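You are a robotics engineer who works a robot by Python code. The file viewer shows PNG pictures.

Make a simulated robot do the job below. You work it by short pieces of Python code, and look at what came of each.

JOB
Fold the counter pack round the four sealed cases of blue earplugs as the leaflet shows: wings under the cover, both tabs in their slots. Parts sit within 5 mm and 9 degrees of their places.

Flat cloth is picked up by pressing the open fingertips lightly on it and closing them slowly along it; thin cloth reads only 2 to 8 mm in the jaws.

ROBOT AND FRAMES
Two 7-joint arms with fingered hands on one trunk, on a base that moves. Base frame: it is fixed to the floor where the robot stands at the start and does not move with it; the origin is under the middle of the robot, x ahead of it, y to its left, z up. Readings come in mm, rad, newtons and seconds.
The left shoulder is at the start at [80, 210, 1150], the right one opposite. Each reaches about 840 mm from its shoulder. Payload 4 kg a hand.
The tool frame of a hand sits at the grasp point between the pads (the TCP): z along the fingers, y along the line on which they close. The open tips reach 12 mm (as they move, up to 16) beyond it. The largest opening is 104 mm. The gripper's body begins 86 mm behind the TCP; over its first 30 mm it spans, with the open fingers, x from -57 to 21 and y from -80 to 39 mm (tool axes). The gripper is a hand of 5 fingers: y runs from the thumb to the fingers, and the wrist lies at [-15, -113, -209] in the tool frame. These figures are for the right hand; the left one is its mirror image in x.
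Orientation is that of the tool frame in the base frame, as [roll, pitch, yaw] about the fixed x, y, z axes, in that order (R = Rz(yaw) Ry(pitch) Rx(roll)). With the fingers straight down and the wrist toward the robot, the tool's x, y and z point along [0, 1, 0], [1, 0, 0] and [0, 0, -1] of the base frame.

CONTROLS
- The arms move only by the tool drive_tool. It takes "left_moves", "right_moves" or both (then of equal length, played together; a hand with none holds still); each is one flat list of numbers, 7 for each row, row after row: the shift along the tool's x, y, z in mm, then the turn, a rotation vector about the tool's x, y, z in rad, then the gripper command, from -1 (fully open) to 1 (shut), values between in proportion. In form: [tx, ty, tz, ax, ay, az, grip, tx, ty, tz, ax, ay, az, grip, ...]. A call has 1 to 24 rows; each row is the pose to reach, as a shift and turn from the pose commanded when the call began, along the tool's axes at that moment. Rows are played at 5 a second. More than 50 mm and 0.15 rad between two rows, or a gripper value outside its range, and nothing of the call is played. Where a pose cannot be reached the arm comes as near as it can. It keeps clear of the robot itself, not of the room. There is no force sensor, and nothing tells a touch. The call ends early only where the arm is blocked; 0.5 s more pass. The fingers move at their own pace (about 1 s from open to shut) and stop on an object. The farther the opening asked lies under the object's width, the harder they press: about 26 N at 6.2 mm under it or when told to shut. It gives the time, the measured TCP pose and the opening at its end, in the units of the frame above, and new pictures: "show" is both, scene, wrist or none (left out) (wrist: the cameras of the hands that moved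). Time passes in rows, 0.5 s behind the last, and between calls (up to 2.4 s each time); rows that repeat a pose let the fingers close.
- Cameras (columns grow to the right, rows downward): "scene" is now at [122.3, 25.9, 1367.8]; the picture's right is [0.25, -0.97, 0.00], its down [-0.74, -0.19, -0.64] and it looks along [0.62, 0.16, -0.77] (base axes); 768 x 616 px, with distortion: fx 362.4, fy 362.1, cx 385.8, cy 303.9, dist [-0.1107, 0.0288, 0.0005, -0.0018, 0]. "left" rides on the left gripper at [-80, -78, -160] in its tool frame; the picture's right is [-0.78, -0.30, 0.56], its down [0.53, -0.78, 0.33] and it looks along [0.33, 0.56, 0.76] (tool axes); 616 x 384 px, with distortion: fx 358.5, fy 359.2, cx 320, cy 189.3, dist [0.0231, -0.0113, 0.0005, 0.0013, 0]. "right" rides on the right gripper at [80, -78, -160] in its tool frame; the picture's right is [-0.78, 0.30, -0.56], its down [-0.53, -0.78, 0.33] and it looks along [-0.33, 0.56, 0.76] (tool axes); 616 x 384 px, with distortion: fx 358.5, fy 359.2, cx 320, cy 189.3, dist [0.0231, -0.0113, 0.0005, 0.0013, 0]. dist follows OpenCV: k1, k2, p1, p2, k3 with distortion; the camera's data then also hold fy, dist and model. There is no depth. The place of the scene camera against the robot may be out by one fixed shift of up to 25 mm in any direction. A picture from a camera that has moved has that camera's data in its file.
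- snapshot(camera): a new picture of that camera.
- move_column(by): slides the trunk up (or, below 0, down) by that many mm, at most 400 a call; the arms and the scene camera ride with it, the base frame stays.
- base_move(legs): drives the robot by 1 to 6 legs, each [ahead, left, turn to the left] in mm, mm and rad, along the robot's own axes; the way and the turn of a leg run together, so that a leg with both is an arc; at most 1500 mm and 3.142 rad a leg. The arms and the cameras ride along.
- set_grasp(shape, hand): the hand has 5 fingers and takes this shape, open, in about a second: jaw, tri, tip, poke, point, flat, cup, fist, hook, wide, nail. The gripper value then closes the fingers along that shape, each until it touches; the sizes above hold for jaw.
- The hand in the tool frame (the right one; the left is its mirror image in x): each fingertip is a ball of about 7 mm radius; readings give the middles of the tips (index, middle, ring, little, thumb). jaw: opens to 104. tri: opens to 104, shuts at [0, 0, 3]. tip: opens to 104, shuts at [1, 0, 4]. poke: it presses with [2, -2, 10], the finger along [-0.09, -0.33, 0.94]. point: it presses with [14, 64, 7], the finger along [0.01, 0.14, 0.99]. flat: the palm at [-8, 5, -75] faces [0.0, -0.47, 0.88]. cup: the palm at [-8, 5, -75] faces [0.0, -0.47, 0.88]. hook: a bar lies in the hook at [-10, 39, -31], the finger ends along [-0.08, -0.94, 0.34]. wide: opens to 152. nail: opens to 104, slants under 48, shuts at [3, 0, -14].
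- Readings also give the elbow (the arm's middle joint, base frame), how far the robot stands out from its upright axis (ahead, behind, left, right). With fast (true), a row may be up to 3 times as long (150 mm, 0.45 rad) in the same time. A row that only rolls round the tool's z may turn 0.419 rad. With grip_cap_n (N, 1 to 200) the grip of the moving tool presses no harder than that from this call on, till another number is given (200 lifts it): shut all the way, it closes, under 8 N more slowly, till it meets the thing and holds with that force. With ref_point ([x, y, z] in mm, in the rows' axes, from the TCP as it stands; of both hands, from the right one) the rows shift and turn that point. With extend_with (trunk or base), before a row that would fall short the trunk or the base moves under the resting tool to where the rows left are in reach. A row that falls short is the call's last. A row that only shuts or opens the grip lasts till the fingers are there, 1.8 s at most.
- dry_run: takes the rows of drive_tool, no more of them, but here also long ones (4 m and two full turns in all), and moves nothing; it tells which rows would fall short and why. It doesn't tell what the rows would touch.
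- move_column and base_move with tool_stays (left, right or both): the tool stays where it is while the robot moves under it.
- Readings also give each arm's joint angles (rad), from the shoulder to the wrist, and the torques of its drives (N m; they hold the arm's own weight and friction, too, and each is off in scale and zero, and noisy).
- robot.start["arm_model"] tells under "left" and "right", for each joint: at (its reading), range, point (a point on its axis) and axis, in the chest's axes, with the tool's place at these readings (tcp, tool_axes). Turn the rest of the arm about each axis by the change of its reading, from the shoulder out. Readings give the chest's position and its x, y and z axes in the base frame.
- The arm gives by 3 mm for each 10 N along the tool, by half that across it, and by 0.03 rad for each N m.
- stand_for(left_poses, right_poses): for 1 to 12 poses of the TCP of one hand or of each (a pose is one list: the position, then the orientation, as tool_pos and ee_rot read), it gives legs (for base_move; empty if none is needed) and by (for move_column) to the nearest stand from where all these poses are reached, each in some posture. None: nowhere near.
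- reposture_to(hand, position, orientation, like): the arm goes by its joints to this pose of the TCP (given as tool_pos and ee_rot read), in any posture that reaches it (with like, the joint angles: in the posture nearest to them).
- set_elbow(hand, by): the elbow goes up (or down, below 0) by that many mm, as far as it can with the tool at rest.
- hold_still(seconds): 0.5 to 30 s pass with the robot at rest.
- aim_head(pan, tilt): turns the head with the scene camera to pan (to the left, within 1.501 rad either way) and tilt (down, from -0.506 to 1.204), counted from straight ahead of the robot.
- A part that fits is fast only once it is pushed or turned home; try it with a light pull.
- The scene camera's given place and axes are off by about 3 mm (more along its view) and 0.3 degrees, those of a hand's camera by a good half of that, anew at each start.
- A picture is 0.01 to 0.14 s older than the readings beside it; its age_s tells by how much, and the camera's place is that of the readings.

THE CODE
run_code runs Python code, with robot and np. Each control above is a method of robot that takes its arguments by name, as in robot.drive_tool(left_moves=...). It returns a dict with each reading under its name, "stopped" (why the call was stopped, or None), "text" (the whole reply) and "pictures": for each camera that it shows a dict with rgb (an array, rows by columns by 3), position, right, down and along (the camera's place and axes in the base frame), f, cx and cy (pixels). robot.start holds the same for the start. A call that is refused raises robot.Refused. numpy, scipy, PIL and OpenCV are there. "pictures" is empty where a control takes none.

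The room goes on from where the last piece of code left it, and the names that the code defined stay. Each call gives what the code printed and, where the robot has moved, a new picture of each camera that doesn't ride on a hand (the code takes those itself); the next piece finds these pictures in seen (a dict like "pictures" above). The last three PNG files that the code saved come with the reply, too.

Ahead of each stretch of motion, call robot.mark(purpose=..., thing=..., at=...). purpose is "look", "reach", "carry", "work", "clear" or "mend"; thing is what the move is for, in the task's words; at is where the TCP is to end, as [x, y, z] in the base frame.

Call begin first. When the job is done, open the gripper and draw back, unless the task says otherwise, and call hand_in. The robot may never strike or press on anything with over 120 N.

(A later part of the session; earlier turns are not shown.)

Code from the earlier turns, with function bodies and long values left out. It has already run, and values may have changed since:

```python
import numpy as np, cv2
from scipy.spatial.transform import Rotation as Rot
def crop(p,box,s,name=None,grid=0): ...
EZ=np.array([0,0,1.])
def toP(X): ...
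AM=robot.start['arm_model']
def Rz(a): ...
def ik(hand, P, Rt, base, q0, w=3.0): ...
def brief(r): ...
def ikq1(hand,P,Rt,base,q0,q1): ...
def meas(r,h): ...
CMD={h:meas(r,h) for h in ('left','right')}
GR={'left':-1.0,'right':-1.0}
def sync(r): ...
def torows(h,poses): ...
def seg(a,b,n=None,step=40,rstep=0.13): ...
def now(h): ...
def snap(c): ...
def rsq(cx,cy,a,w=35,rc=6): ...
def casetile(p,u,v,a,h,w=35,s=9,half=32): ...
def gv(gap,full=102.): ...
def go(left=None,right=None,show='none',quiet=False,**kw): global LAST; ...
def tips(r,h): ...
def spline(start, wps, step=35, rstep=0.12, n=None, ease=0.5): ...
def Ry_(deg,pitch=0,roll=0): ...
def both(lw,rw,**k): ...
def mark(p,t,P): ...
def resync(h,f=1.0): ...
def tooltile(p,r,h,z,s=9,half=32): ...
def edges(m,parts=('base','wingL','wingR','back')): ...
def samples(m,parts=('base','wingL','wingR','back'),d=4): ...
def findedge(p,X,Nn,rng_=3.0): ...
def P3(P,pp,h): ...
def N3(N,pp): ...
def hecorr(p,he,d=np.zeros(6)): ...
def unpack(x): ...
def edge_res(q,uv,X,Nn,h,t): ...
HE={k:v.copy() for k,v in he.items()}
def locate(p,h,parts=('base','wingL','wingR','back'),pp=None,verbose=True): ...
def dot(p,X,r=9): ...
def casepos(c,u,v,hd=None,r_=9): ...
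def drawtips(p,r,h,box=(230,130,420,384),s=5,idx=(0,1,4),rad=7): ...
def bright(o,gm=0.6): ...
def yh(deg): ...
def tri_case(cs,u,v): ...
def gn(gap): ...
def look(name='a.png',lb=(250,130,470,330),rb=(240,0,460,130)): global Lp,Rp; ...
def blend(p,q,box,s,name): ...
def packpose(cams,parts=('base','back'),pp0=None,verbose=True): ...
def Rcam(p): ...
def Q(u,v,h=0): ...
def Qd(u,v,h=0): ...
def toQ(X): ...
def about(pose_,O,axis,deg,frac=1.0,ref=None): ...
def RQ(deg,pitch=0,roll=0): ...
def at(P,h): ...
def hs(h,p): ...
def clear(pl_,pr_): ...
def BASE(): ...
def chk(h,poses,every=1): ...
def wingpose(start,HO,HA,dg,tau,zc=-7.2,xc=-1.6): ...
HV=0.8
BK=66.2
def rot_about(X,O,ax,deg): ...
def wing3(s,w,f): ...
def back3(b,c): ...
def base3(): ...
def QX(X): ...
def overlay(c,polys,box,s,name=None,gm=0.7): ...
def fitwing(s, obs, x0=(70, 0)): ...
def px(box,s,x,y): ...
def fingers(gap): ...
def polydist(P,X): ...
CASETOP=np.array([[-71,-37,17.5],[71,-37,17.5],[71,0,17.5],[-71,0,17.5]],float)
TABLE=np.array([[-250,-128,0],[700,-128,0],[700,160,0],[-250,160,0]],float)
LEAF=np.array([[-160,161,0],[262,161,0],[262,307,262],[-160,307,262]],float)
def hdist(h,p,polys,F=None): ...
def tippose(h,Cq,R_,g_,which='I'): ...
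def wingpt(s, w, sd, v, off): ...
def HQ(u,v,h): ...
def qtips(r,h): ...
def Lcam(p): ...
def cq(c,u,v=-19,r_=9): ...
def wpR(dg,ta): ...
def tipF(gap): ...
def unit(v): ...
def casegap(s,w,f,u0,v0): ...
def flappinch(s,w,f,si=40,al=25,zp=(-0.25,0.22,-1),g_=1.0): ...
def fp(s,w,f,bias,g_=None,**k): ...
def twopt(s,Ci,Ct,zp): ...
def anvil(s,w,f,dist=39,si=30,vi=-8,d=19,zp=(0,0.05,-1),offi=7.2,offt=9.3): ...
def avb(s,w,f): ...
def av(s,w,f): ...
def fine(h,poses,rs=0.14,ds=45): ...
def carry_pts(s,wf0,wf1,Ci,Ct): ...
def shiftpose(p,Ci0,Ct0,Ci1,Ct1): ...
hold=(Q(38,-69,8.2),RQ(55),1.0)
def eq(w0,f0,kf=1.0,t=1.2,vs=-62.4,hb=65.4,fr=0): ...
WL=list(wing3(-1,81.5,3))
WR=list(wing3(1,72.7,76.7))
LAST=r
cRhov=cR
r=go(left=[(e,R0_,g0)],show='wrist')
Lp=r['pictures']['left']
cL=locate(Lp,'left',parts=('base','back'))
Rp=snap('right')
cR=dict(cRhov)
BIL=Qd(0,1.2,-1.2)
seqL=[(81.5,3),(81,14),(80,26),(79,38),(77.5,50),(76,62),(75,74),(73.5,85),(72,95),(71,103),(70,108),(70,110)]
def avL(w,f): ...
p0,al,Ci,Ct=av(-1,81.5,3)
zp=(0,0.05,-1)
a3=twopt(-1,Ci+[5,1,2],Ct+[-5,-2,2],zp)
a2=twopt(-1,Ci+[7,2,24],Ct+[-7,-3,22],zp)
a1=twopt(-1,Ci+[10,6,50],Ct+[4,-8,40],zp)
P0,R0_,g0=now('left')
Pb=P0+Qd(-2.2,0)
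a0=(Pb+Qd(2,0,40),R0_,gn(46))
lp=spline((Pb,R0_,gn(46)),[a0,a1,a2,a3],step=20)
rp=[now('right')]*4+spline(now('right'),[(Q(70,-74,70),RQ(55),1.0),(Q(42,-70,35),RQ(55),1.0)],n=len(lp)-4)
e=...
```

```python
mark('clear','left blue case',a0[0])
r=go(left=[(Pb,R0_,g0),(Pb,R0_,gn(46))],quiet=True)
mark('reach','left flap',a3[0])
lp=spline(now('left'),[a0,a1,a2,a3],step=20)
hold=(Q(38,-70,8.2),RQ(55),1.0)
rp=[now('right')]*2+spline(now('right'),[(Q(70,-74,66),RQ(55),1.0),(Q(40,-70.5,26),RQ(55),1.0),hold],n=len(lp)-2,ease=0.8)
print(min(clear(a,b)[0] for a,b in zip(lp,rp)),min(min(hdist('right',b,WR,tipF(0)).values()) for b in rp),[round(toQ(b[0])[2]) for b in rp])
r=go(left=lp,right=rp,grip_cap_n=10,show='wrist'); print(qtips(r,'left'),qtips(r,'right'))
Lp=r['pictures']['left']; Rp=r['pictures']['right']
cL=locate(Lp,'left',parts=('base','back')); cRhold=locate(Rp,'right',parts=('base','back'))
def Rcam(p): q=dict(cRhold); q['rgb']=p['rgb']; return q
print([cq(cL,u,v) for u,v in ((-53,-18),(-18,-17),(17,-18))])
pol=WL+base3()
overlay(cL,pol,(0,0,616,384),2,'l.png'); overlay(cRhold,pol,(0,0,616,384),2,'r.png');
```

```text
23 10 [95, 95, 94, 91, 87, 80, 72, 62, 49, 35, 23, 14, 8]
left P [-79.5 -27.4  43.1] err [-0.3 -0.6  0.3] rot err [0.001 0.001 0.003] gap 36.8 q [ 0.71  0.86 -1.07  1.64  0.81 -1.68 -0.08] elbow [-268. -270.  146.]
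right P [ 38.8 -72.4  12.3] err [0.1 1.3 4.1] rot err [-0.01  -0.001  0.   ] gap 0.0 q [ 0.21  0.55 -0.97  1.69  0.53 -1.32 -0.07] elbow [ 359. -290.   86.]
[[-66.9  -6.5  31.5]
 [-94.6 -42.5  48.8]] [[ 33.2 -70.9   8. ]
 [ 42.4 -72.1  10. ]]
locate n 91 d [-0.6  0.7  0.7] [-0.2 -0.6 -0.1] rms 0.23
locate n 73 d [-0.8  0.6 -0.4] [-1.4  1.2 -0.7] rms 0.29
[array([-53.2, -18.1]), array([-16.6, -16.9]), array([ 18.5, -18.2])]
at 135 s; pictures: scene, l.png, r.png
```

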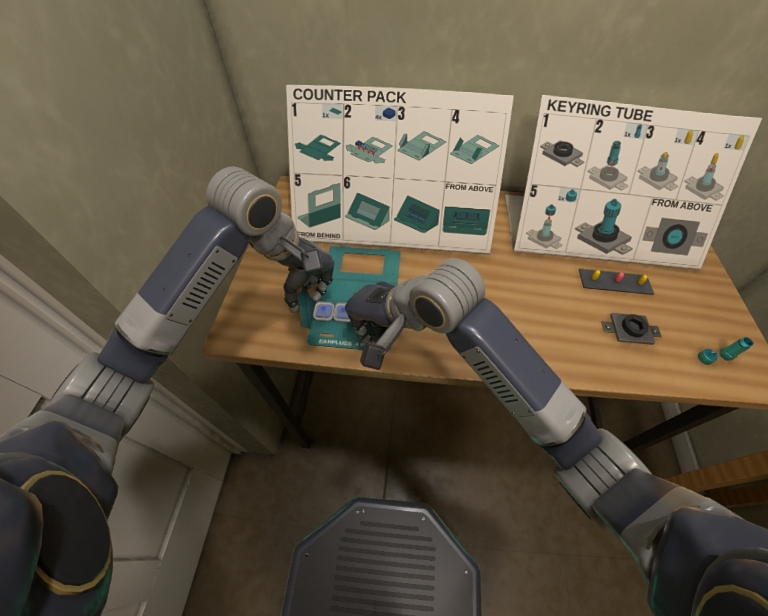

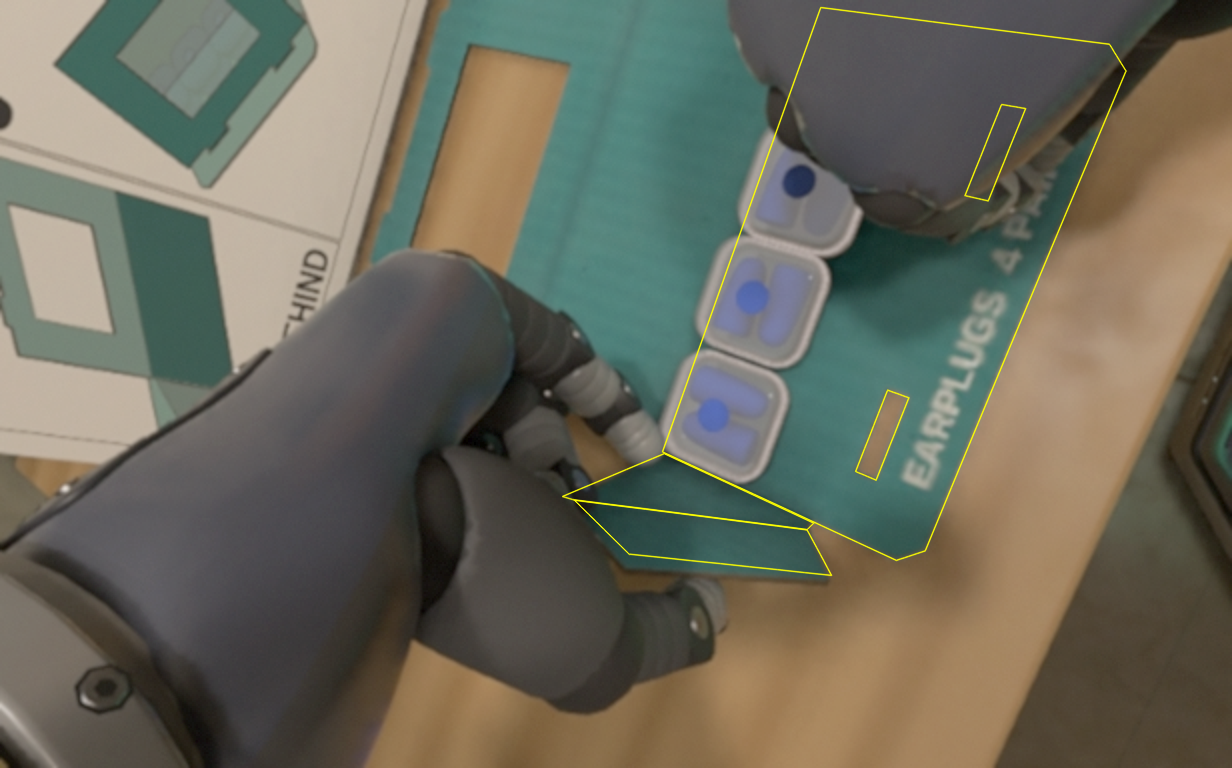

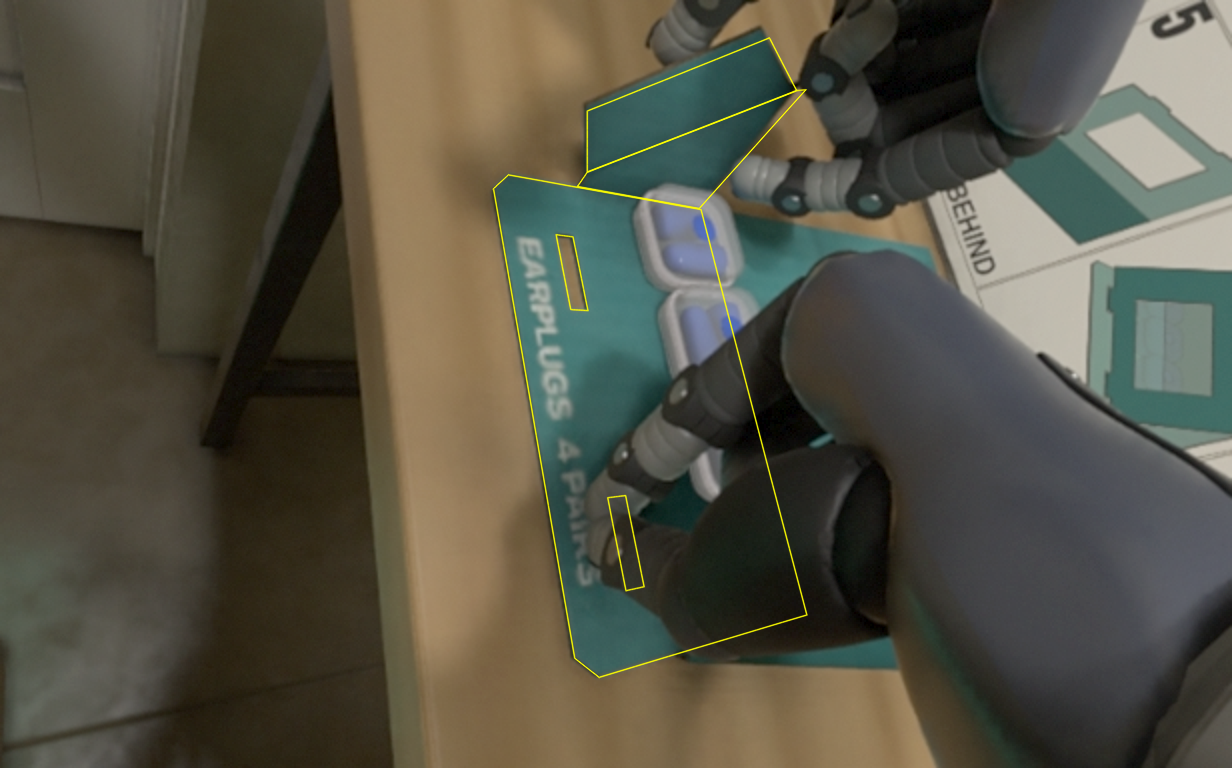

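```python
BIL=Qd(0.5,0.2,-1.0)
seqL=[(80,1),(80,14),(79,26),(78.5,38),(77.5,50),(76,62),(75,74),(73.5,85),(72,95),(71,103),(70,108),(70,110)]
path=fine('left',[avL(*wf) for wf in seqL[:7]])
mark('work','left flap',avL(70,110)[0])
r=go(left=path,show='wrist'); print(len(path),qtips(r,'left'),av(-1,75,74)[2:])
Lp=r['pictures']['left']; Rp=snap('right'); cL=locate(Lp,'left',parts=('base','back')); cR=Rcam(Rp); packpose([cR])
pol=list(wing3(-1,75,74))+base3()
overlay(cL,pol,(176,80,496,370),3,'l.png'); overlay(cR,pol,(220,0,500,200),4,'r.png');
```

```text
left P [-72.4 -27.5  39.3] err [-1.1 -0.6  1.9] rot err [-0.005 -0.002  0.002] gap 20.6 q [ 0.7   0.7  -1.    1.75  0.5  -1.74  0.68] elbow [-241. -297.  111.]
8 [[-73.3 -10.9  32.2]
 [-71.3 -38.2  41.6]] (array([-74.20128171,  -6.        ,  30.04946072]), array([-68.82364328, -41.22534762,  40.96969203]))
locate n 130 d [ 0.1 -1.1 -0. ] [ 1.  -0.2 -0.1] rms 0.24
pack [ 0.5 -3.9] 0.19 [84] 0.2
at 137 s; pictures: scene, l.png, r.png
```

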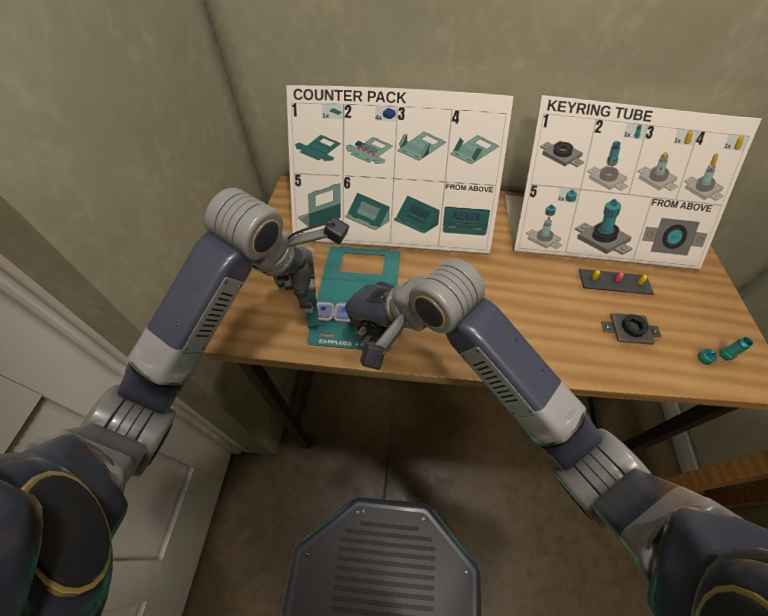

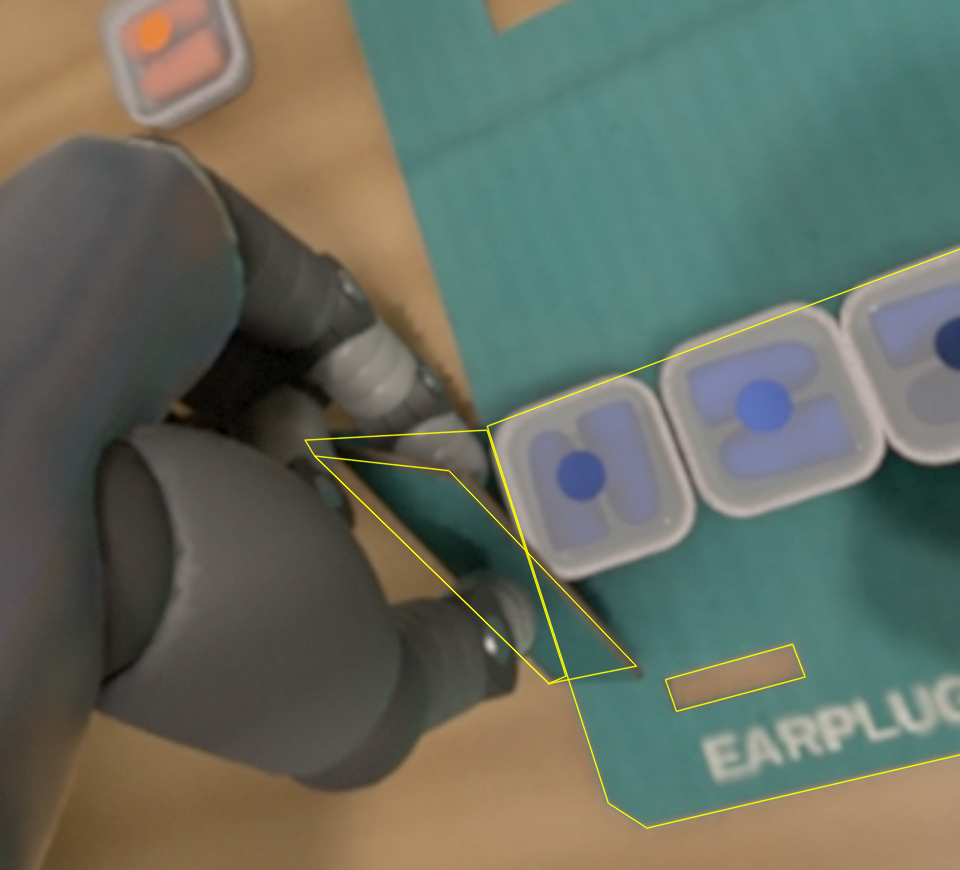

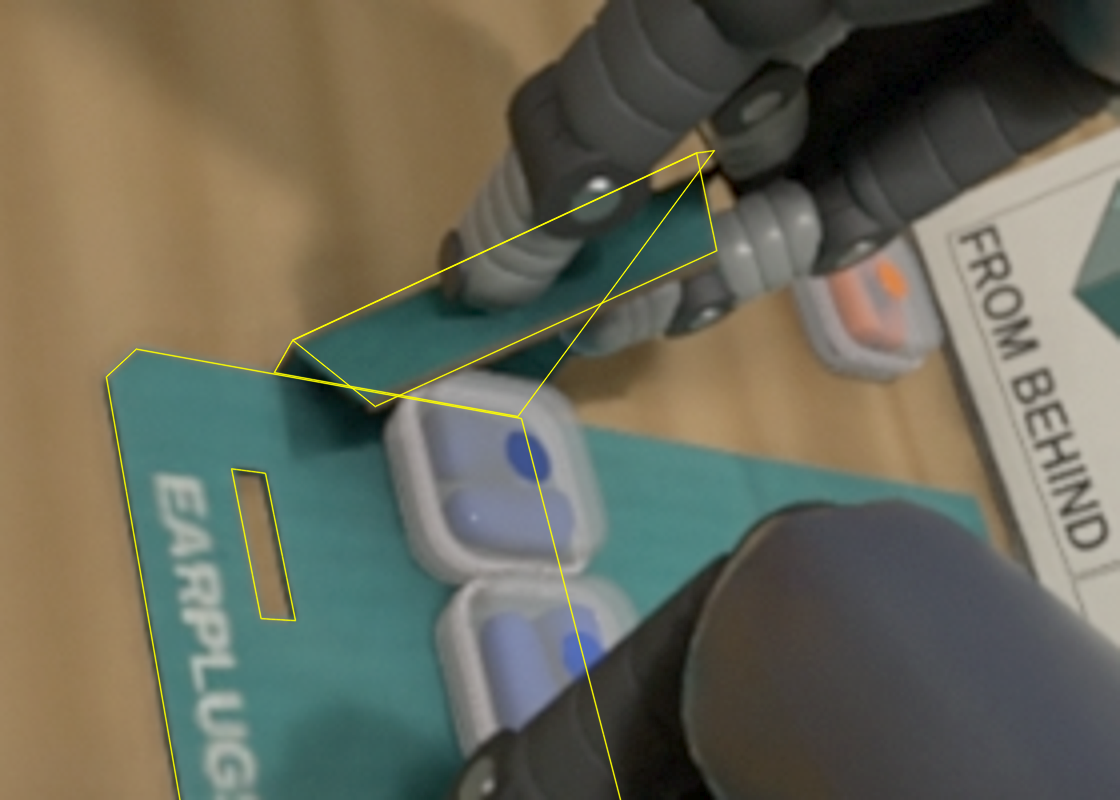

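```python
BIL=Qd(0.8,1.2,-1.3)
path=fine('left',[avL(*wf) for wf in seqL[7:11]])
mark('work','left flap',path[-1][0])
r=go(left=path,show='wrist'); print(len(path),qtips(r,'left'),av(-1,70,108)[2:])
Lp=r['pictures']['left']; Rp=snap('right'); cL=locate(Lp,'left',parts=('base','back')); cR=Rcam(Rp); packpose([cR])
pol=list(wing3(-1,70,108))+base3()
bL=(176,80,496,370); bRr=(220,0,500,200)
overlay(cL,pol,bL,3,'l.png'); overlay(cR,pol,bRr,4,'r.png');
```

```text
left P [-69.8 -26.2  34.8] err [-0.2 -1.3  2.3] rot err [-0.     0.     0.001] gap 15.7 q [ 0.77  0.5  -1.13  1.93  0.1  -1.63  0.9 ] elbow [-215. -342.   81.]
4 [[-74.   -8.7  30.9]
 [-65.7 -34.6  33.2]] (array([-76.53018999,  -6.        ,  30.04943263]), array([-63.7558697 , -37.4691387 ,  31.63374655]))
locate n 130 d [ 0.   0.5 -0.1] [ 0.7 -0.8 -4.4] rms 0.32
pack [ 0.3 -4. ] 0.39 [83] 0.19
at 139 s; pictures: scene, l.png, r.png
```

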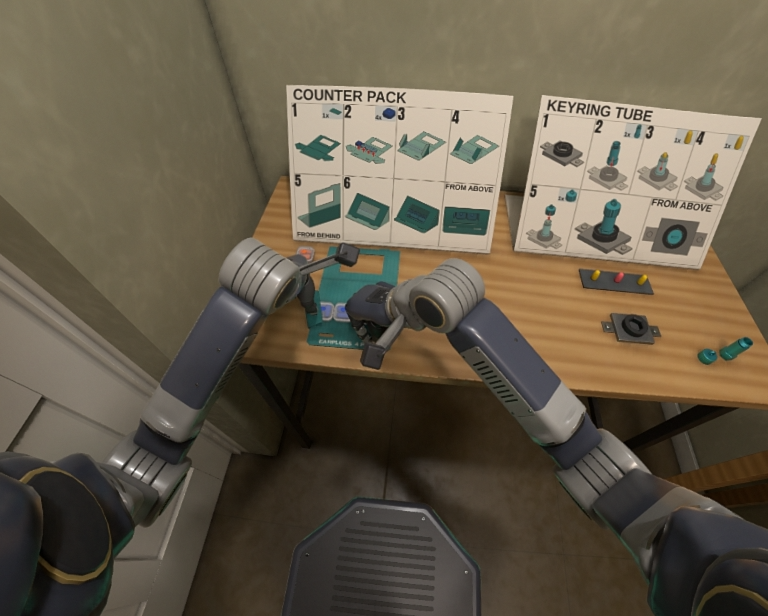

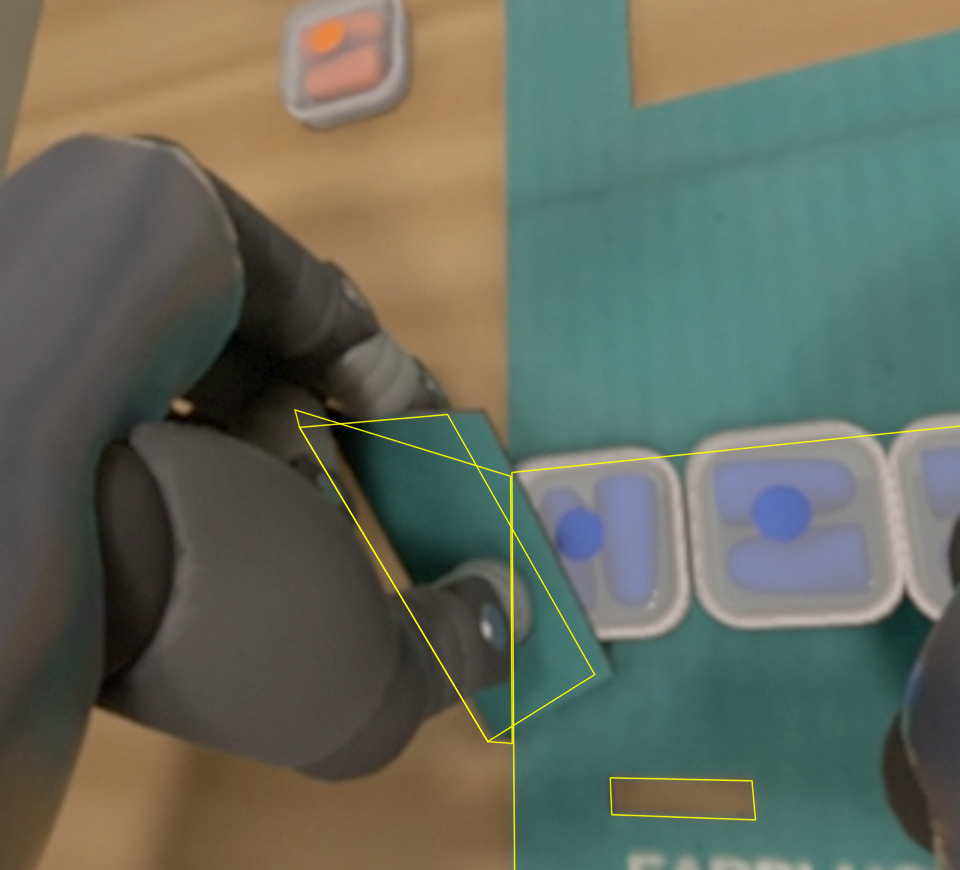

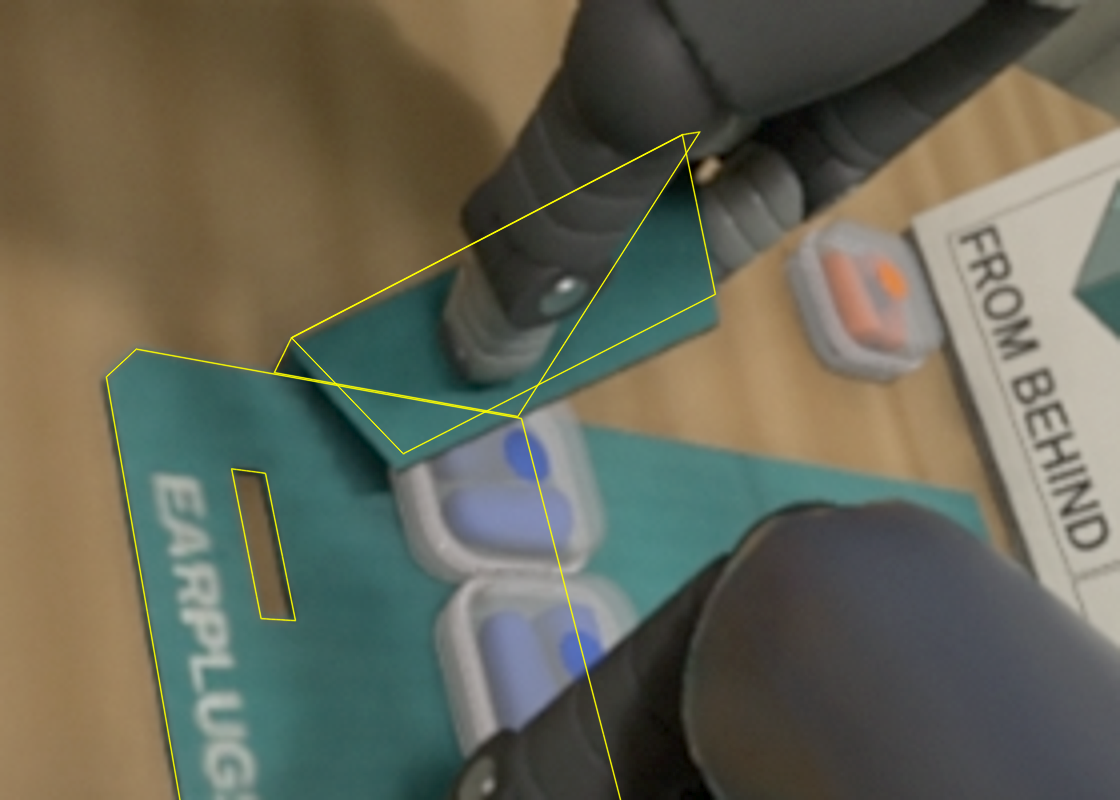

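```python
obs=[(cL,'F',1,px(bL,3,485,410)),(cL,'F',2,px(bL,3,612,675)),(cL,'F',(0,3),px(bL,3,412,583)),(cR,'F',1,px(bRr,4,718,326)),(cR,'F',2,px(bRr,4,398,470)),(cR,'F',(0,3),px(bRr,4,455,270))]
print(fitwing(-1,obs,(75,108)))
```

```text
(array([ 77. , 108.1]), array([-0.6,  0.7, -1.5,  0.1, -0.8,  0.1,  1.7, -0.7,  0.2, -0.2]))
at 139 s; pictures: none, as the robot has not moved
```

```python
zp=(-0.1,0.05,-1); m=np.array([-1,1,1.])
l1=twopt(-1,m*[73,-2,32.5],m*[65,-43,40.5],zp)
l2=twopt(-1,m*[70,9,36.],m*[63,-49,49.],zp)
l3=twopt(-1,m*[68,14,61.],m*[62,-48,71.],zp)
l4=twopt(-1,m*[66,16,86.],m*[62,-42,90.],zp)
mark('work','left flap',CMD['left'][0])
r=robot.hold_still(seconds=2.5)
mark('clear','left flap',l4[0])
path=spline(now('left'),[l1,l2,l3,l4],step=11,ease=0.5)
print(len(path),[clear(p,now('right'))[0] for p in path])
r=go(left=path,show='wrist')
Lp=r['pictures']['left']; Rp=snap('right'); cL=locate(Lp,'left',parts=('base','back')); cR=Rcam(Rp); packpose([cR])
pol=list(wing3(-1,77,75))+base3()
bL=(176,120,496,384)
overlay(cL,pol,bL,3.5,'l.png'); overlay(cR,pol,bRr,4,'r.png');
print([cq(cL,u,v) for u,v in ((-53,-18),(-18,-17),(17,-18))])
```

```text
8 [39, 42, 46, 48, 52, 56, 60, 63]
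left P [-64.1 -17.2  92. ] err [ 0.  -0.2  1. ] rot err [ 0.     0.004 -0.005] gap 44.4 q [ 0.73  0.74 -1.02  1.92  0.46 -1.7   0.67] elbow [-250. -295.  119.]
locate n 154 d [ 0.2 -0.3  0.2] [ 0.2 -0.1 -2.5] rms 0.2
pack [ 0.4 -3.9] 0.34 [83] 0.21
[array([-53.3, -18.1]), array([-16.7, -16.8]), array([ 17.2, -15.3])]
at 143 s; pictures: scene, l.png, r.png
```

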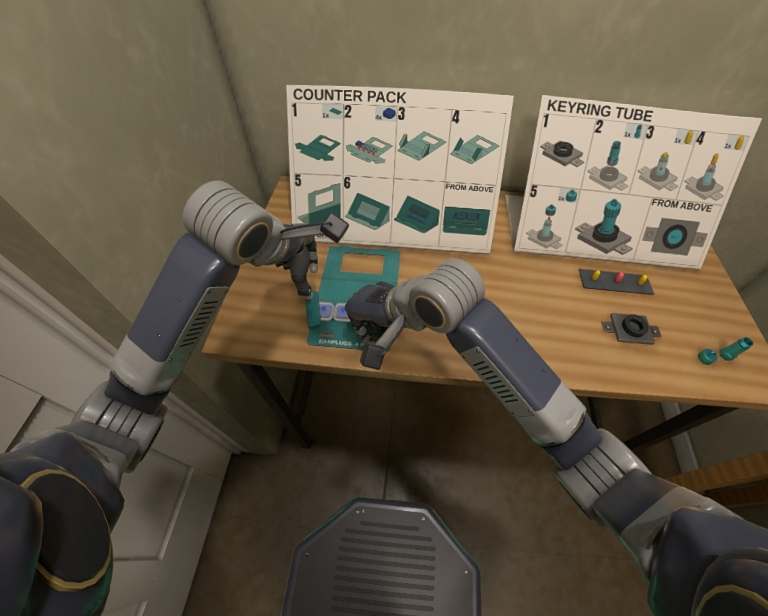

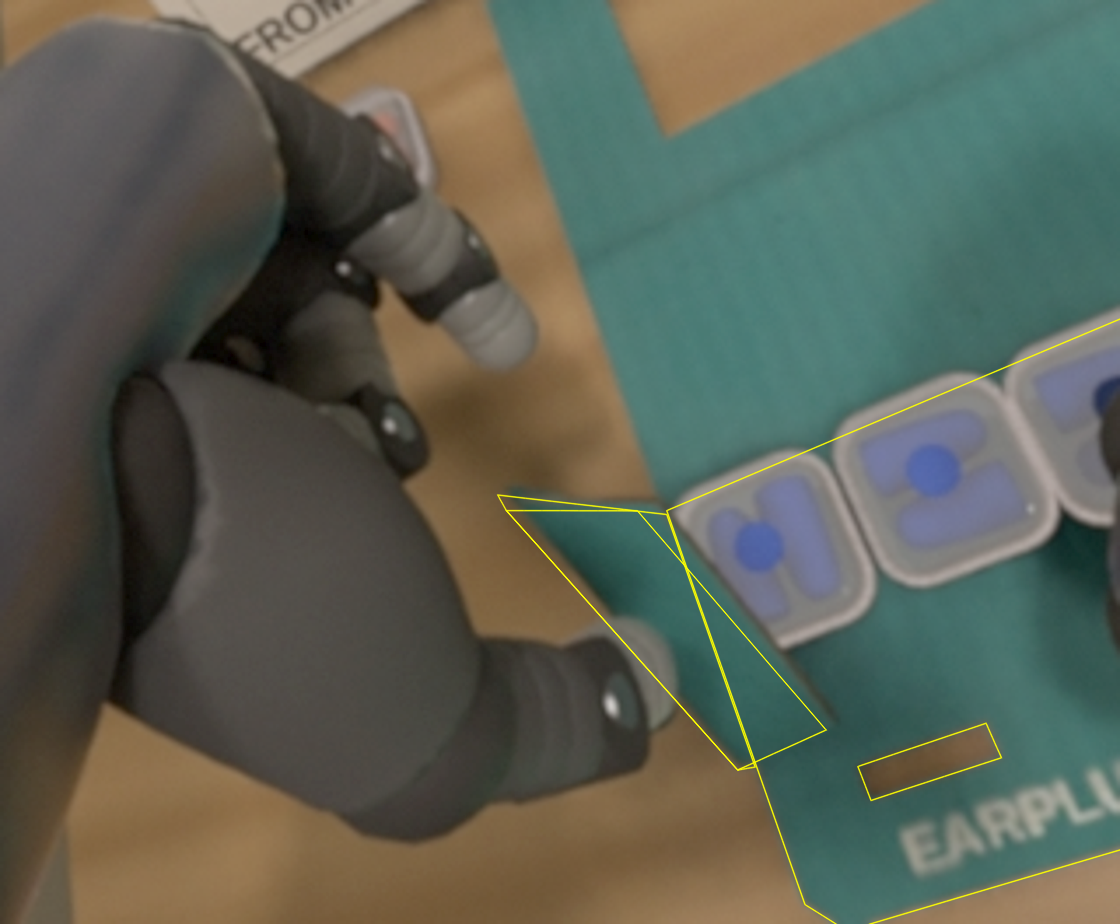

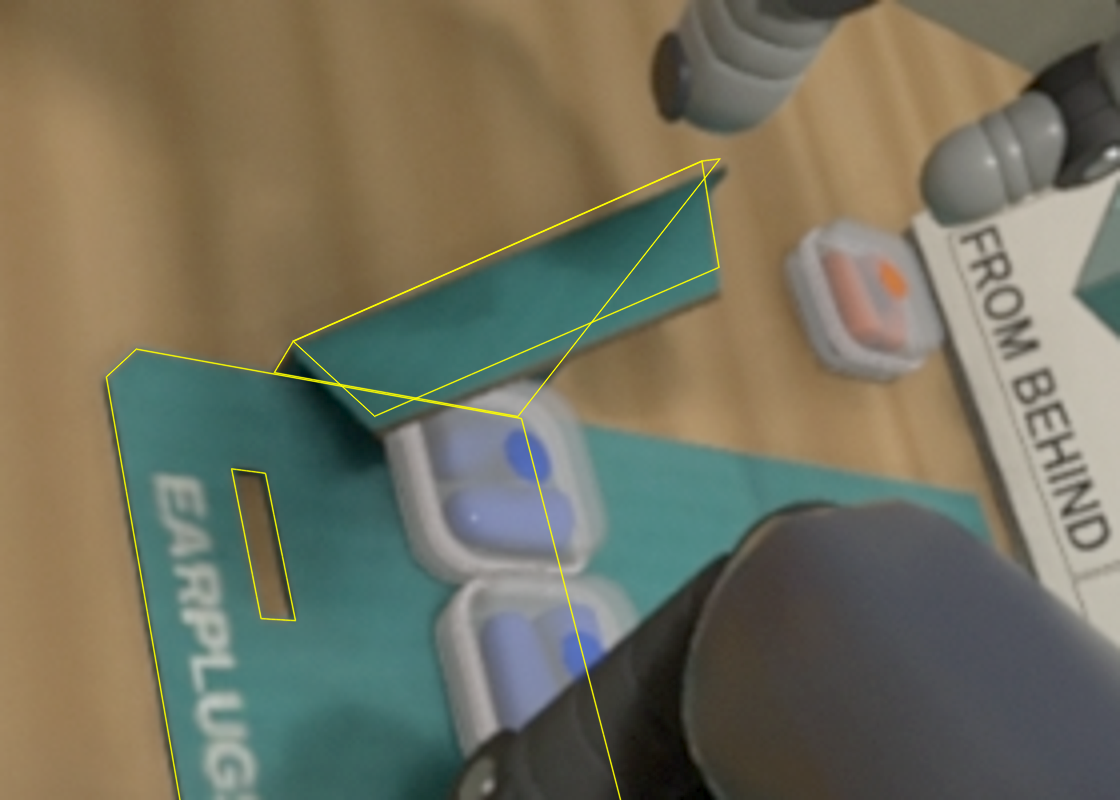

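```python
obs=[(cL,'W',1,px(bL,3.5,508,486)),(cL,'F',1,px(bL,3.5,664,502)),(cL,'F',2,px(bL,3.5,838,724)),(cR,'F',1,px(bRr,4,719,295)),(cR,'F',2,px(bRr,4,377,433)),(cR,'W',1,px(bRr,4,728,170))]
o=fitwing(-1,obs,(75,78)); print(o); WLf=o[0]
print(eq(*WLf),eq(*WLf,1.33))
print(LEAF,TABLE,CASETOP)
PP=packpose([cR])
```

```text
(array([80.4, 77. ]), array([ 0.9,  0.3, -1.5, -0.7, -0.8, -0.3,  0.5,  0.3, -1. , -0.1,  0. ,
        0.8]))
(array([88.9, 89.4]), array([1.6, 0. ]), 227) (array([90.7, 88.2]), array([1.6, 0. ]), 273)
[[-160.  161.    0.]
 [ 262.  161.    0.]
 [ 262.  307.  262.]
 [-160.  307.  262.]] [[-250. -128.    0.]
 [ 700. -128.    0.]
 [ 700.  160.    0.]
 [-250.  160.    0.]] [[-71.  -37.   17.5]
 [ 71.  -37.   17.5]
 [ 71.    0.   17.5]
 [-71.    0.   17.5]]
pack [ 0.4 -3.9] 0.34 [83] 0.21
at 143 s; pictures: none, as the robot has not moved
```

```python
WL=list(wing3(-1,80.4,77)); WR=list(wing3(1,72.5,76.7))
def covpt(b,c,s,u=0,off=0):   # s from the ridge along the cover, off outside its outer face
    a=np.radians(b); d=np.radians(b+c); L_=BK-HV
    return np.array([u,HV+L_*np.cos(a)+s*np.cos(d)+off*np.sin(d),L_*np.sin(a)+s*np.sin(d)-off*np.cos(d)])
UA=Qd(1,0)
def RU(deg): return Rot.from_rotvec(UA*np.radians(deg)).as_matrix()
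def pin(b,c,roll,s=60,g_=1.0):
    R_=RU(roll)@RQ(90); return (QX(covpt(b,c,s,59,0.6))[0]-R_@np.array([1.5,0,-7.6]),R_,g_)
def cover_polys(b,c):
    def R4(u0,u1,s0,s1): return np.array([covpt(b,c,s0,u0),covpt(b,c,s0,u1),covpt(b,c,s1,u1),covpt(b,c,s1,u0)])
    return dict(back=back3(b,c)[0],top=R4(-75,75,0,19.3),low=R4(-75,75,70.8,87.8),sl=R4(-75,-42.9,0,87.8),sr=R4(42.9,75,0,87.8),tl=R4(-53,-30,87.8,91.3),tr=R4(30,53,87.8,91.3))
holdL=(Q(-46,-71,8),RU(8)@RQ(-62),1.0)
print(hdist('left',holdL,WL,tipF(0)))
q=np.array(LAST['right_joint angles'])
for b,c,ro in [(0,0,0),(0,15,4),(10,22,12),(30,25,25),(50,25,37),(70,25,50),(86,25,62),(78,40,68),(65,58,73),(52,75,77),(40,90,80),(30,100,80),(35,90,72)]:
    p=pin(b,c,ro); q,e,pts=ik('right',p[0],p[1],BASE(),q,1.0); cp=cover_polys(b,c); F=fingers(32)
    print((b,c,ro),'tw',b+c-ro,toQ(p[0]).round(),'q',q.round(2),round(e,1),'elb',toP(pts[3]).round(),'cl',clear(holdL,p),'low',hdist('right',p,[cp['low'],cp['tr']],F),'flap',min(hdist('right',p,WR,F).values()),'leaf',min(hdist('right',p,[LEAF],F).values()),'Lcov',min(hdist('left',holdL,list(cp.values()),tipF(0)).values()))
print(np.array(AM['right']['range']).round(2))
```

```text
{'I': 16, 'T': 17, 'M': 19, 'R': 14, 'L': 12, 'B': 33}
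(0, 0, 0) tw 0 [ 59. 128.  -8.] q [-0.24  1.31 -0.43  0.03  1.09 -1.24 -1.52] 1.6 elb [ 253. -147.  253.] cl (146, (11, 9)) low {'I': 5, 'T': 6, 'M': 19, 'R': 25, 'L': 35, 'B': 48} flap 101 leaf 6 Lcov 61
(0, 15, 4) tw 11 [ 59. 126.   7.] q [-0.17  1.17 -0.47  0.37  1.04 -1.28 -1.39] 0.0 elb [ 276. -158.  217.] cl (141, (11, 9)) low {'I': 4, 'T': 5, 'M': 17, 'R': 20, 'L': 29, 'B': 43} flap 103 leaf 20 Lcov 61
(10, 22, 12) tw 20 [ 59. 119.  36.] q [-0.09  1.04 -0.5   0.76  0.96 -1.29 -1.26] 0.0 elb [ 301. -177.  181.] cl (130, (12, 9)) low {'I': 3, 'T': 4, 'M': 14, 'R': 15, 'L': 25, 'B': 38} flap 96 leaf 48 Lcov 61
(30, 25, 25) tw 30 [59. 97. 75.] q [-0.01  0.87 -0.55  1.2   0.81 -1.28 -1.16] 0.0 elb [ 322. -208.  142.] cl (106, (6, 9)) low {'I': 2, 'T': 3, 'M': 10, 'R': 10, 'L': 22, 'B': 33} flap 87 leaf 98 Lcov 61
(50, 25, 37) tw 38 [ 59.  65. 103.] q [ 0.05  0.71 -0.6   1.53  0.64 -1.25 -1.12] 0.0 elb [ 332. -244.  110.] cl (78, (6, 9)) low {'I': 1, 'T': 3, 'M': 7, 'R': 7, 'L': 20, 'B': 29} flap 72 leaf 140 Lcov 60
(70, 25, 50) tw 45 [ 59.  25. 118.] q [ 0.09  0.49 -0.67  1.81  0.42 -1.15 -1.15] 0.0 elb [ 335. -300.   77.] cl (52, (6, 10)) low {'I': 0, 'T': 2, 'M': 4, 'R': 5, 'L': 20, 'B': 26} flap 64 leaf 183 Lcov 47
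(86, 25, 62) tw 49 [ 59.  -8. 119.] q [ 0.11  0.23 -0.72  1.97  0.21 -0.95 -1.29] 0.0 elb [ 330. -374.   53.] cl (31, (6, 10)) low {'I': 0, 'T': 2, 'M': 2, 'R': 4, 'L': 20, 'B': 24} flap 59 leaf 213 Lcov 23
(78, 40, 68) tw 50 [ 59.  -6. 116.] q [ 0.13  0.14 -0.73  1.96  0.17 -0.8  -1.39] 0.0 elb [ 328. -401.   49.] cl (27, (6, 10)) low {'I': 0, 'T': 1, 'M': 1, 'R': 4, 'L': 20, 'B': 24} flap 54 leaf 209 Lcov 24
(65, 58, 73) tw 50 [ 59.   4. 109.] q [ 0.15  0.09 -0.73  1.91  0.19 -0.64 -1.5 ] 0.0 elb [ 326. -415.   48.] cl (26, (6, 10)) low {'I': 0, 'T': 1, 'M': 1, 'R': 4, 'L': 20, 'B': 24} flap 46 leaf 197 Lcov 27
(52, 75, 77) tw 50 [ 59.  13. 100.] q [ 0.17  0.06 -0.74  1.84  0.24 -0.51 -1.62] 0.0 elb [ 325. -424.   48.] cl (18, (9, 9)) low {'I': 0, 'T': 1, 'M': 1, 'R': 4, 'L': 20, 'B': 24} flap 37 leaf 184 Lcov 27
(40, 90, 80) tw 50 [59. 21. 89.] q [ 0.19  0.04 -0.74  1.78  0.32 -0.4  -1.75] 0.0 elb [ 324. -430.   48.] cl (11, (9, 9)) low {'I': 0, 'T': 1, 'M': 1, 'R': 4, 'L': 20, 'B': 24} flap 27 leaf 172 Lcov 28
(30, 100, 80) tw 50 [59. 27. 79.] q [ 0.2   0.06 -0.74  1.74  0.36 -0.37 -1.78] 0.0 elb [ 324. -426.   48.] cl (11, (9, 9)) low {'I': 0, 'T': 1, 'M': 1, 'R': 4, 'L': 20, 'B': 24} flap 19 leaf 161 Lcov 33
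(35, 90, 72) tw 53 [59. 28. 86.] q [ 0.15  0.14 -0.71  1.79  0.27 -0.59 -1.54] 0.0 elb [ 328. -400.   49.] cl (19, (9, 9)) low {'I': -1, 'T': 1, 'M': 0, 'R': 4, 'L': 21, 'B': 23} flap 28 leaf 164 Lcov 38
[[-1.87  1.87]
 [-1.15  2.16]
 [-2.57  2.57]
 [ 0.03  2.57]
 [-2.86  2.86]
 [-2.01  2.01]
 [-3.    3.  ]]
at 143 s; pictures: none, as the robot has not moved
```

```python
holdL=(Q(-49,-72,8.6),RU(8)@RQ(-62),1.0)
def pin(b,c,roll,s=58,g_=1.0):
    R_=RU(roll)@RQ(90); return (QX(covpt(b,c,s,59,0.6))[0]-R_@np.array([1.5,0,-7.6]),R_,g_)
pk=pin(0,0,4,g_=gn(40)); print(toQ(pk[0])); chk('right',[pk],5)
mid=(Q(62,62,88),RU(4)@RQ(86),1.0)
rw=[(Q(39,-70,30),RQ(56),1.0),(Q(52,-52,82),RQ(62),1.0),(Q(62,5,98),RQ(75),1.0),mid]
lw=[(Q(-60,-50,84),RU(3)@RQ(-40),0.8),(Q(-50,-72,36),RU(8)@RQ(-60),1.0),holdL]
rp=spline(now('right'),rw,step=24); lp=spline(now('left'),lw,n=len(rp),ease=0.8)
for a,b in zip(lp,rp): print(toQ(a[0]).round(),toQ(b[0]).round(),clear(a,b),min(hdist('left',a,WL,tipF((1-a[2])*52)).values()),min(hdist('right',b,WR,tipF(0)).values()))
print(hdist('right',mid,WR,fingers(104)),hdist('right',mid,[LEAF],fingers(104)))
chk('left',[holdL],5)
```

```text
[ 59.         126.22649528  -8.07685207]
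[ 59. 126.  -8.] z [-0.    0.07 -1.  ] q [-0.17  1.18 -0.53  0.32  1.11 -1.24 -1.42] e 0.0 elb [ 277. -158.  217.] clear (114, (10, 9))
[ 59. 126.  -8.] z [-0.    0.07 -1.  ] q [-0.17  1.18 -0.53  0.32  1.11 -1.24 -1.42] e 0.0 elb [ 277. -158.  217.] clear (114, (10, 9))
[-65. -14.  91.] [ 38. -70.  21.] (58, (8, 9)) 29 16
[-65. -17.  91.] [ 40. -69.  38.] (55, (8, 9)) 27 18
[-65. -21.  91.] [ 45. -64.  60.] (55, (0, 0)) 25 28
[-65. -25.  90.] [ 51. -54.  80.] (50, (0, 0)) 22 34
[-64. -31.  89.] [ 56. -37.  90.] (47, (10, 10)) 20 30
[-63. -38.  88.] [ 60. -12.  97.] (35, (10, 10)) 20 26
[-61. -45.  86.] [63. 12. 98.] (37, (10, 10)) 24 34
[-59. -52.  83.] [63. 32. 96.] (51, (10, 10)) 29 46
[-56. -61.  72.] [63. 49. 92.] (73, (10, 10)) 30 55
[-52. -69.  55.] [62. 62. 88.] (92, (11, 10)) 24 64
{'I': 101, 'T': 70, 'M': 94, 'R': 109, 'L': 129, 'B': 112} {'I': 128, 'T': 134, 'M': 132, 'R': 121, 'L': 114, 'B': 132}
[-49. -72.   9.] z [-0.    0.14 -0.99] q [ 1.29  0.48 -1.39  1.91  0.92 -1.36 -0.78] e 0.0 elb [-243. -402.   81.] clear (-8, (10, 10))
[-49. -72.   9.] z [-0.    0.14 -0.99] q [ 1.29  0.48 -1.39  1.91  0.92 -1.36 -0.78] e 0.0 elb [-243. -402.   81.] clear (-8, (10, 10))
at 143 s; pictures: none, as the robot has not moved
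```

```python
lp,rp=both(lw,rw,step=24,ease=0.8)
print(len(lp),len(rp),min(clear(a,b)[0] for a,b in zip(lp,rp)),[round(toQ(a[0])[2]) for a in lp])
mark('reach','cover of the counter pack',pk[0])
r=go(left=lp,right=rp,grip_cap_n=10); print(qtips(r,'left'))
r=robot.set_grasp(shape='nail',hand='right'); GR['right']=-1; LAST=r
pre=(pk[0]+EZ*26,pk[1],pk[2])
path=spline(now('right'),[(Q(60,108,50),RU(4)@RQ(90),gn(44)),pre],step=25)
print([min(hdist('right',p,[LEAF]).values()) for p in path])
r=go(right=path,show='wrist'); print(qtips(r,'right'))
Rp=r['pictures']['right']; Lp=snap('left')
cL=hecorr(Lp,HE['left']); cR=hecorr(Rp,HE['right'])
pol=WL+WR+base3()+back3(0,0)
overlay(cL,pol,(0,0,616,384),2,'l.png'); overlay(cR,pol,(0,0,616,384),2,'r.png');
```

```text
14 14 25 [91, 91, 91, 90, 89, 88, 86, 84, 77, 60, 43, 28, 16, 9]
left P [-49.3 -78.3  14.7] err [-1.1 -2.1  6.1] rot err [ 0.001 -0.001  0.003] gap 0.0 q [ 1.24  0.49 -1.35  1.91  0.93 -1.37 -0.77] elbow [-246. -401.   84.]
right P [61.9 58.5 88.5] err [-0.1  0.1  0.5] rot err [-0.006 -0.    -0.002] gap 0.0 q [ 0.08  1.06 -0.75  1.04  1.15 -1.42 -0.9 ] elbow [ 345. -175.  192.]
[[-43.4 -73.4  10.4]
 [-54.2 -75.1  11.8]]
[99, 78, 56, 37, 25]
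right P [ 57.5 122.6  18.3] err [-1.1 -0.1  0.4] rot err [-0.007 -0.002 -0.   ] gap 41.2 q [-0.12  1.21 -0.67  0.39  1.24 -1.26 -1.36] elbow [ 292. -154.  231.]
[[ 30.9 123.9  32.6]
 [ 86.  124.4  32.1]]
at 150 s; pictures: scene, l.png, r.png
```

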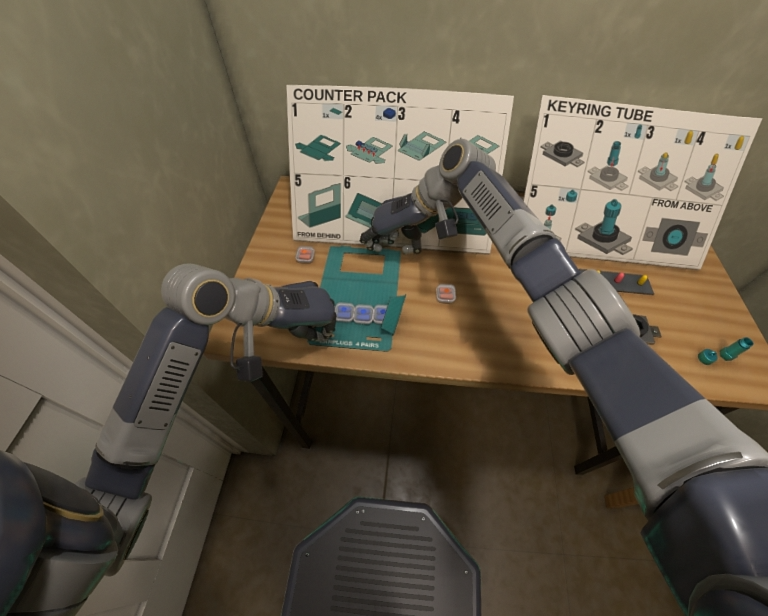

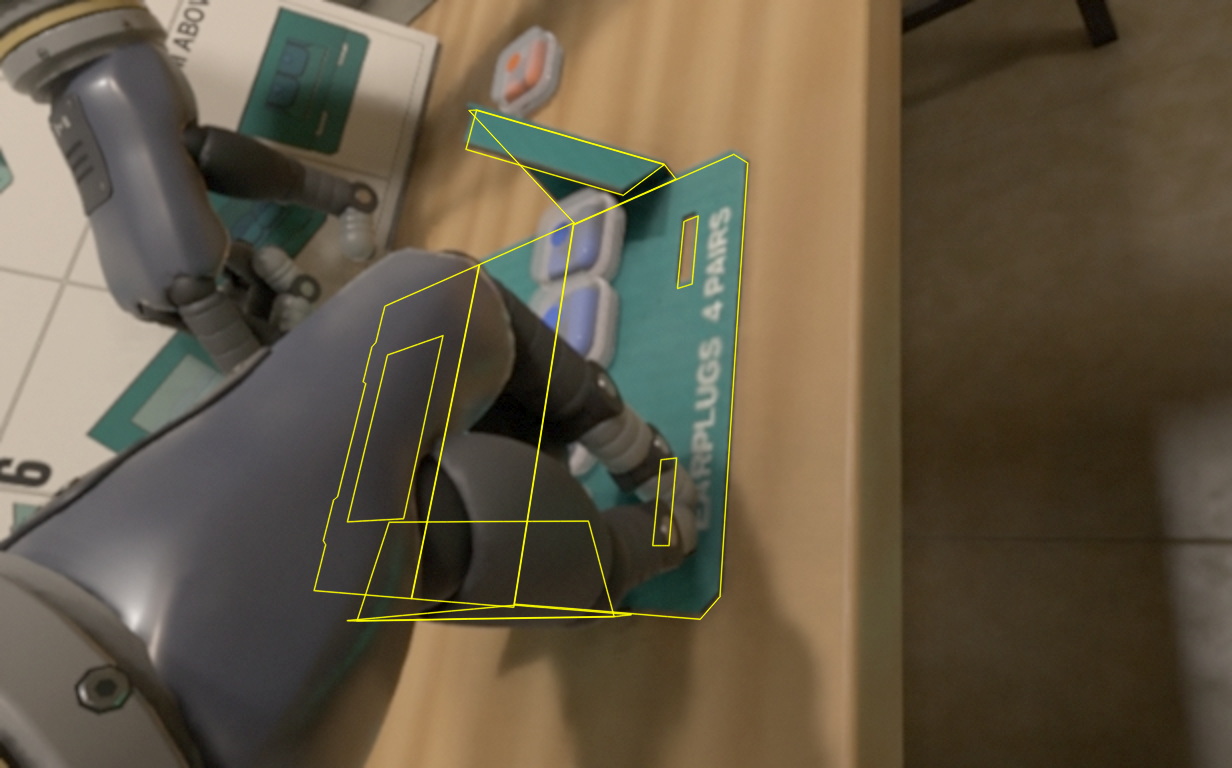

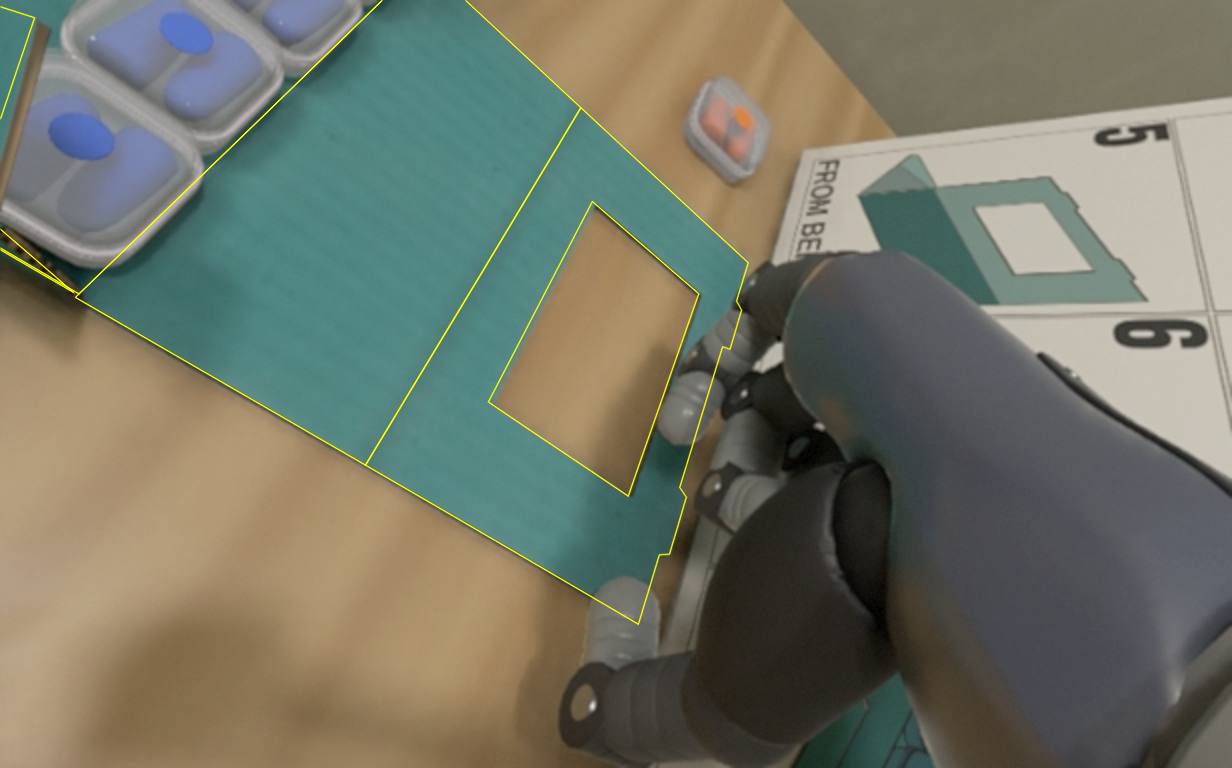

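```python
cLhold=locate(Lp,'left',parts=('base',)); cR=locate(Rp,'right',parts=('back',))
packpose([hecorr(Lp,HE['left'])],parts=('base',)); packpose([hecorr(Rp,HE['right'])],parts=('back',))
print(r['left_joint torques'],r['left_tool_pos'],qtips(r,'left'))
crop(snap('scene'),(270,260,430,370),8,'s.png')
overlay(cLhold,WR+base3(),(200,30,400,330),4,'l.png');
```

```text
locate n 44 d [-1.   0.5 -0.5] [ 1.1  0.8 -1.1] rms 0.24
locate n 114 d [-0.5 -1.7 -0.2] [-0.8  0.3 -2. ] rms 0.27
pack [ 1.8 -3.8] 0.55 [44] 0.22
pack [ 0.7 -2.3] 0.52 [114] 0.24
[-0.21, 6.0, 0.71, 1.64, 0.1, 0.2, -0.06] [420.8, 336.6, 816.1] [[-43.7 -74.6  10.6]
 [-54.2 -75.   11.8]]
at 150 s; pictures: s.png, l.png
```

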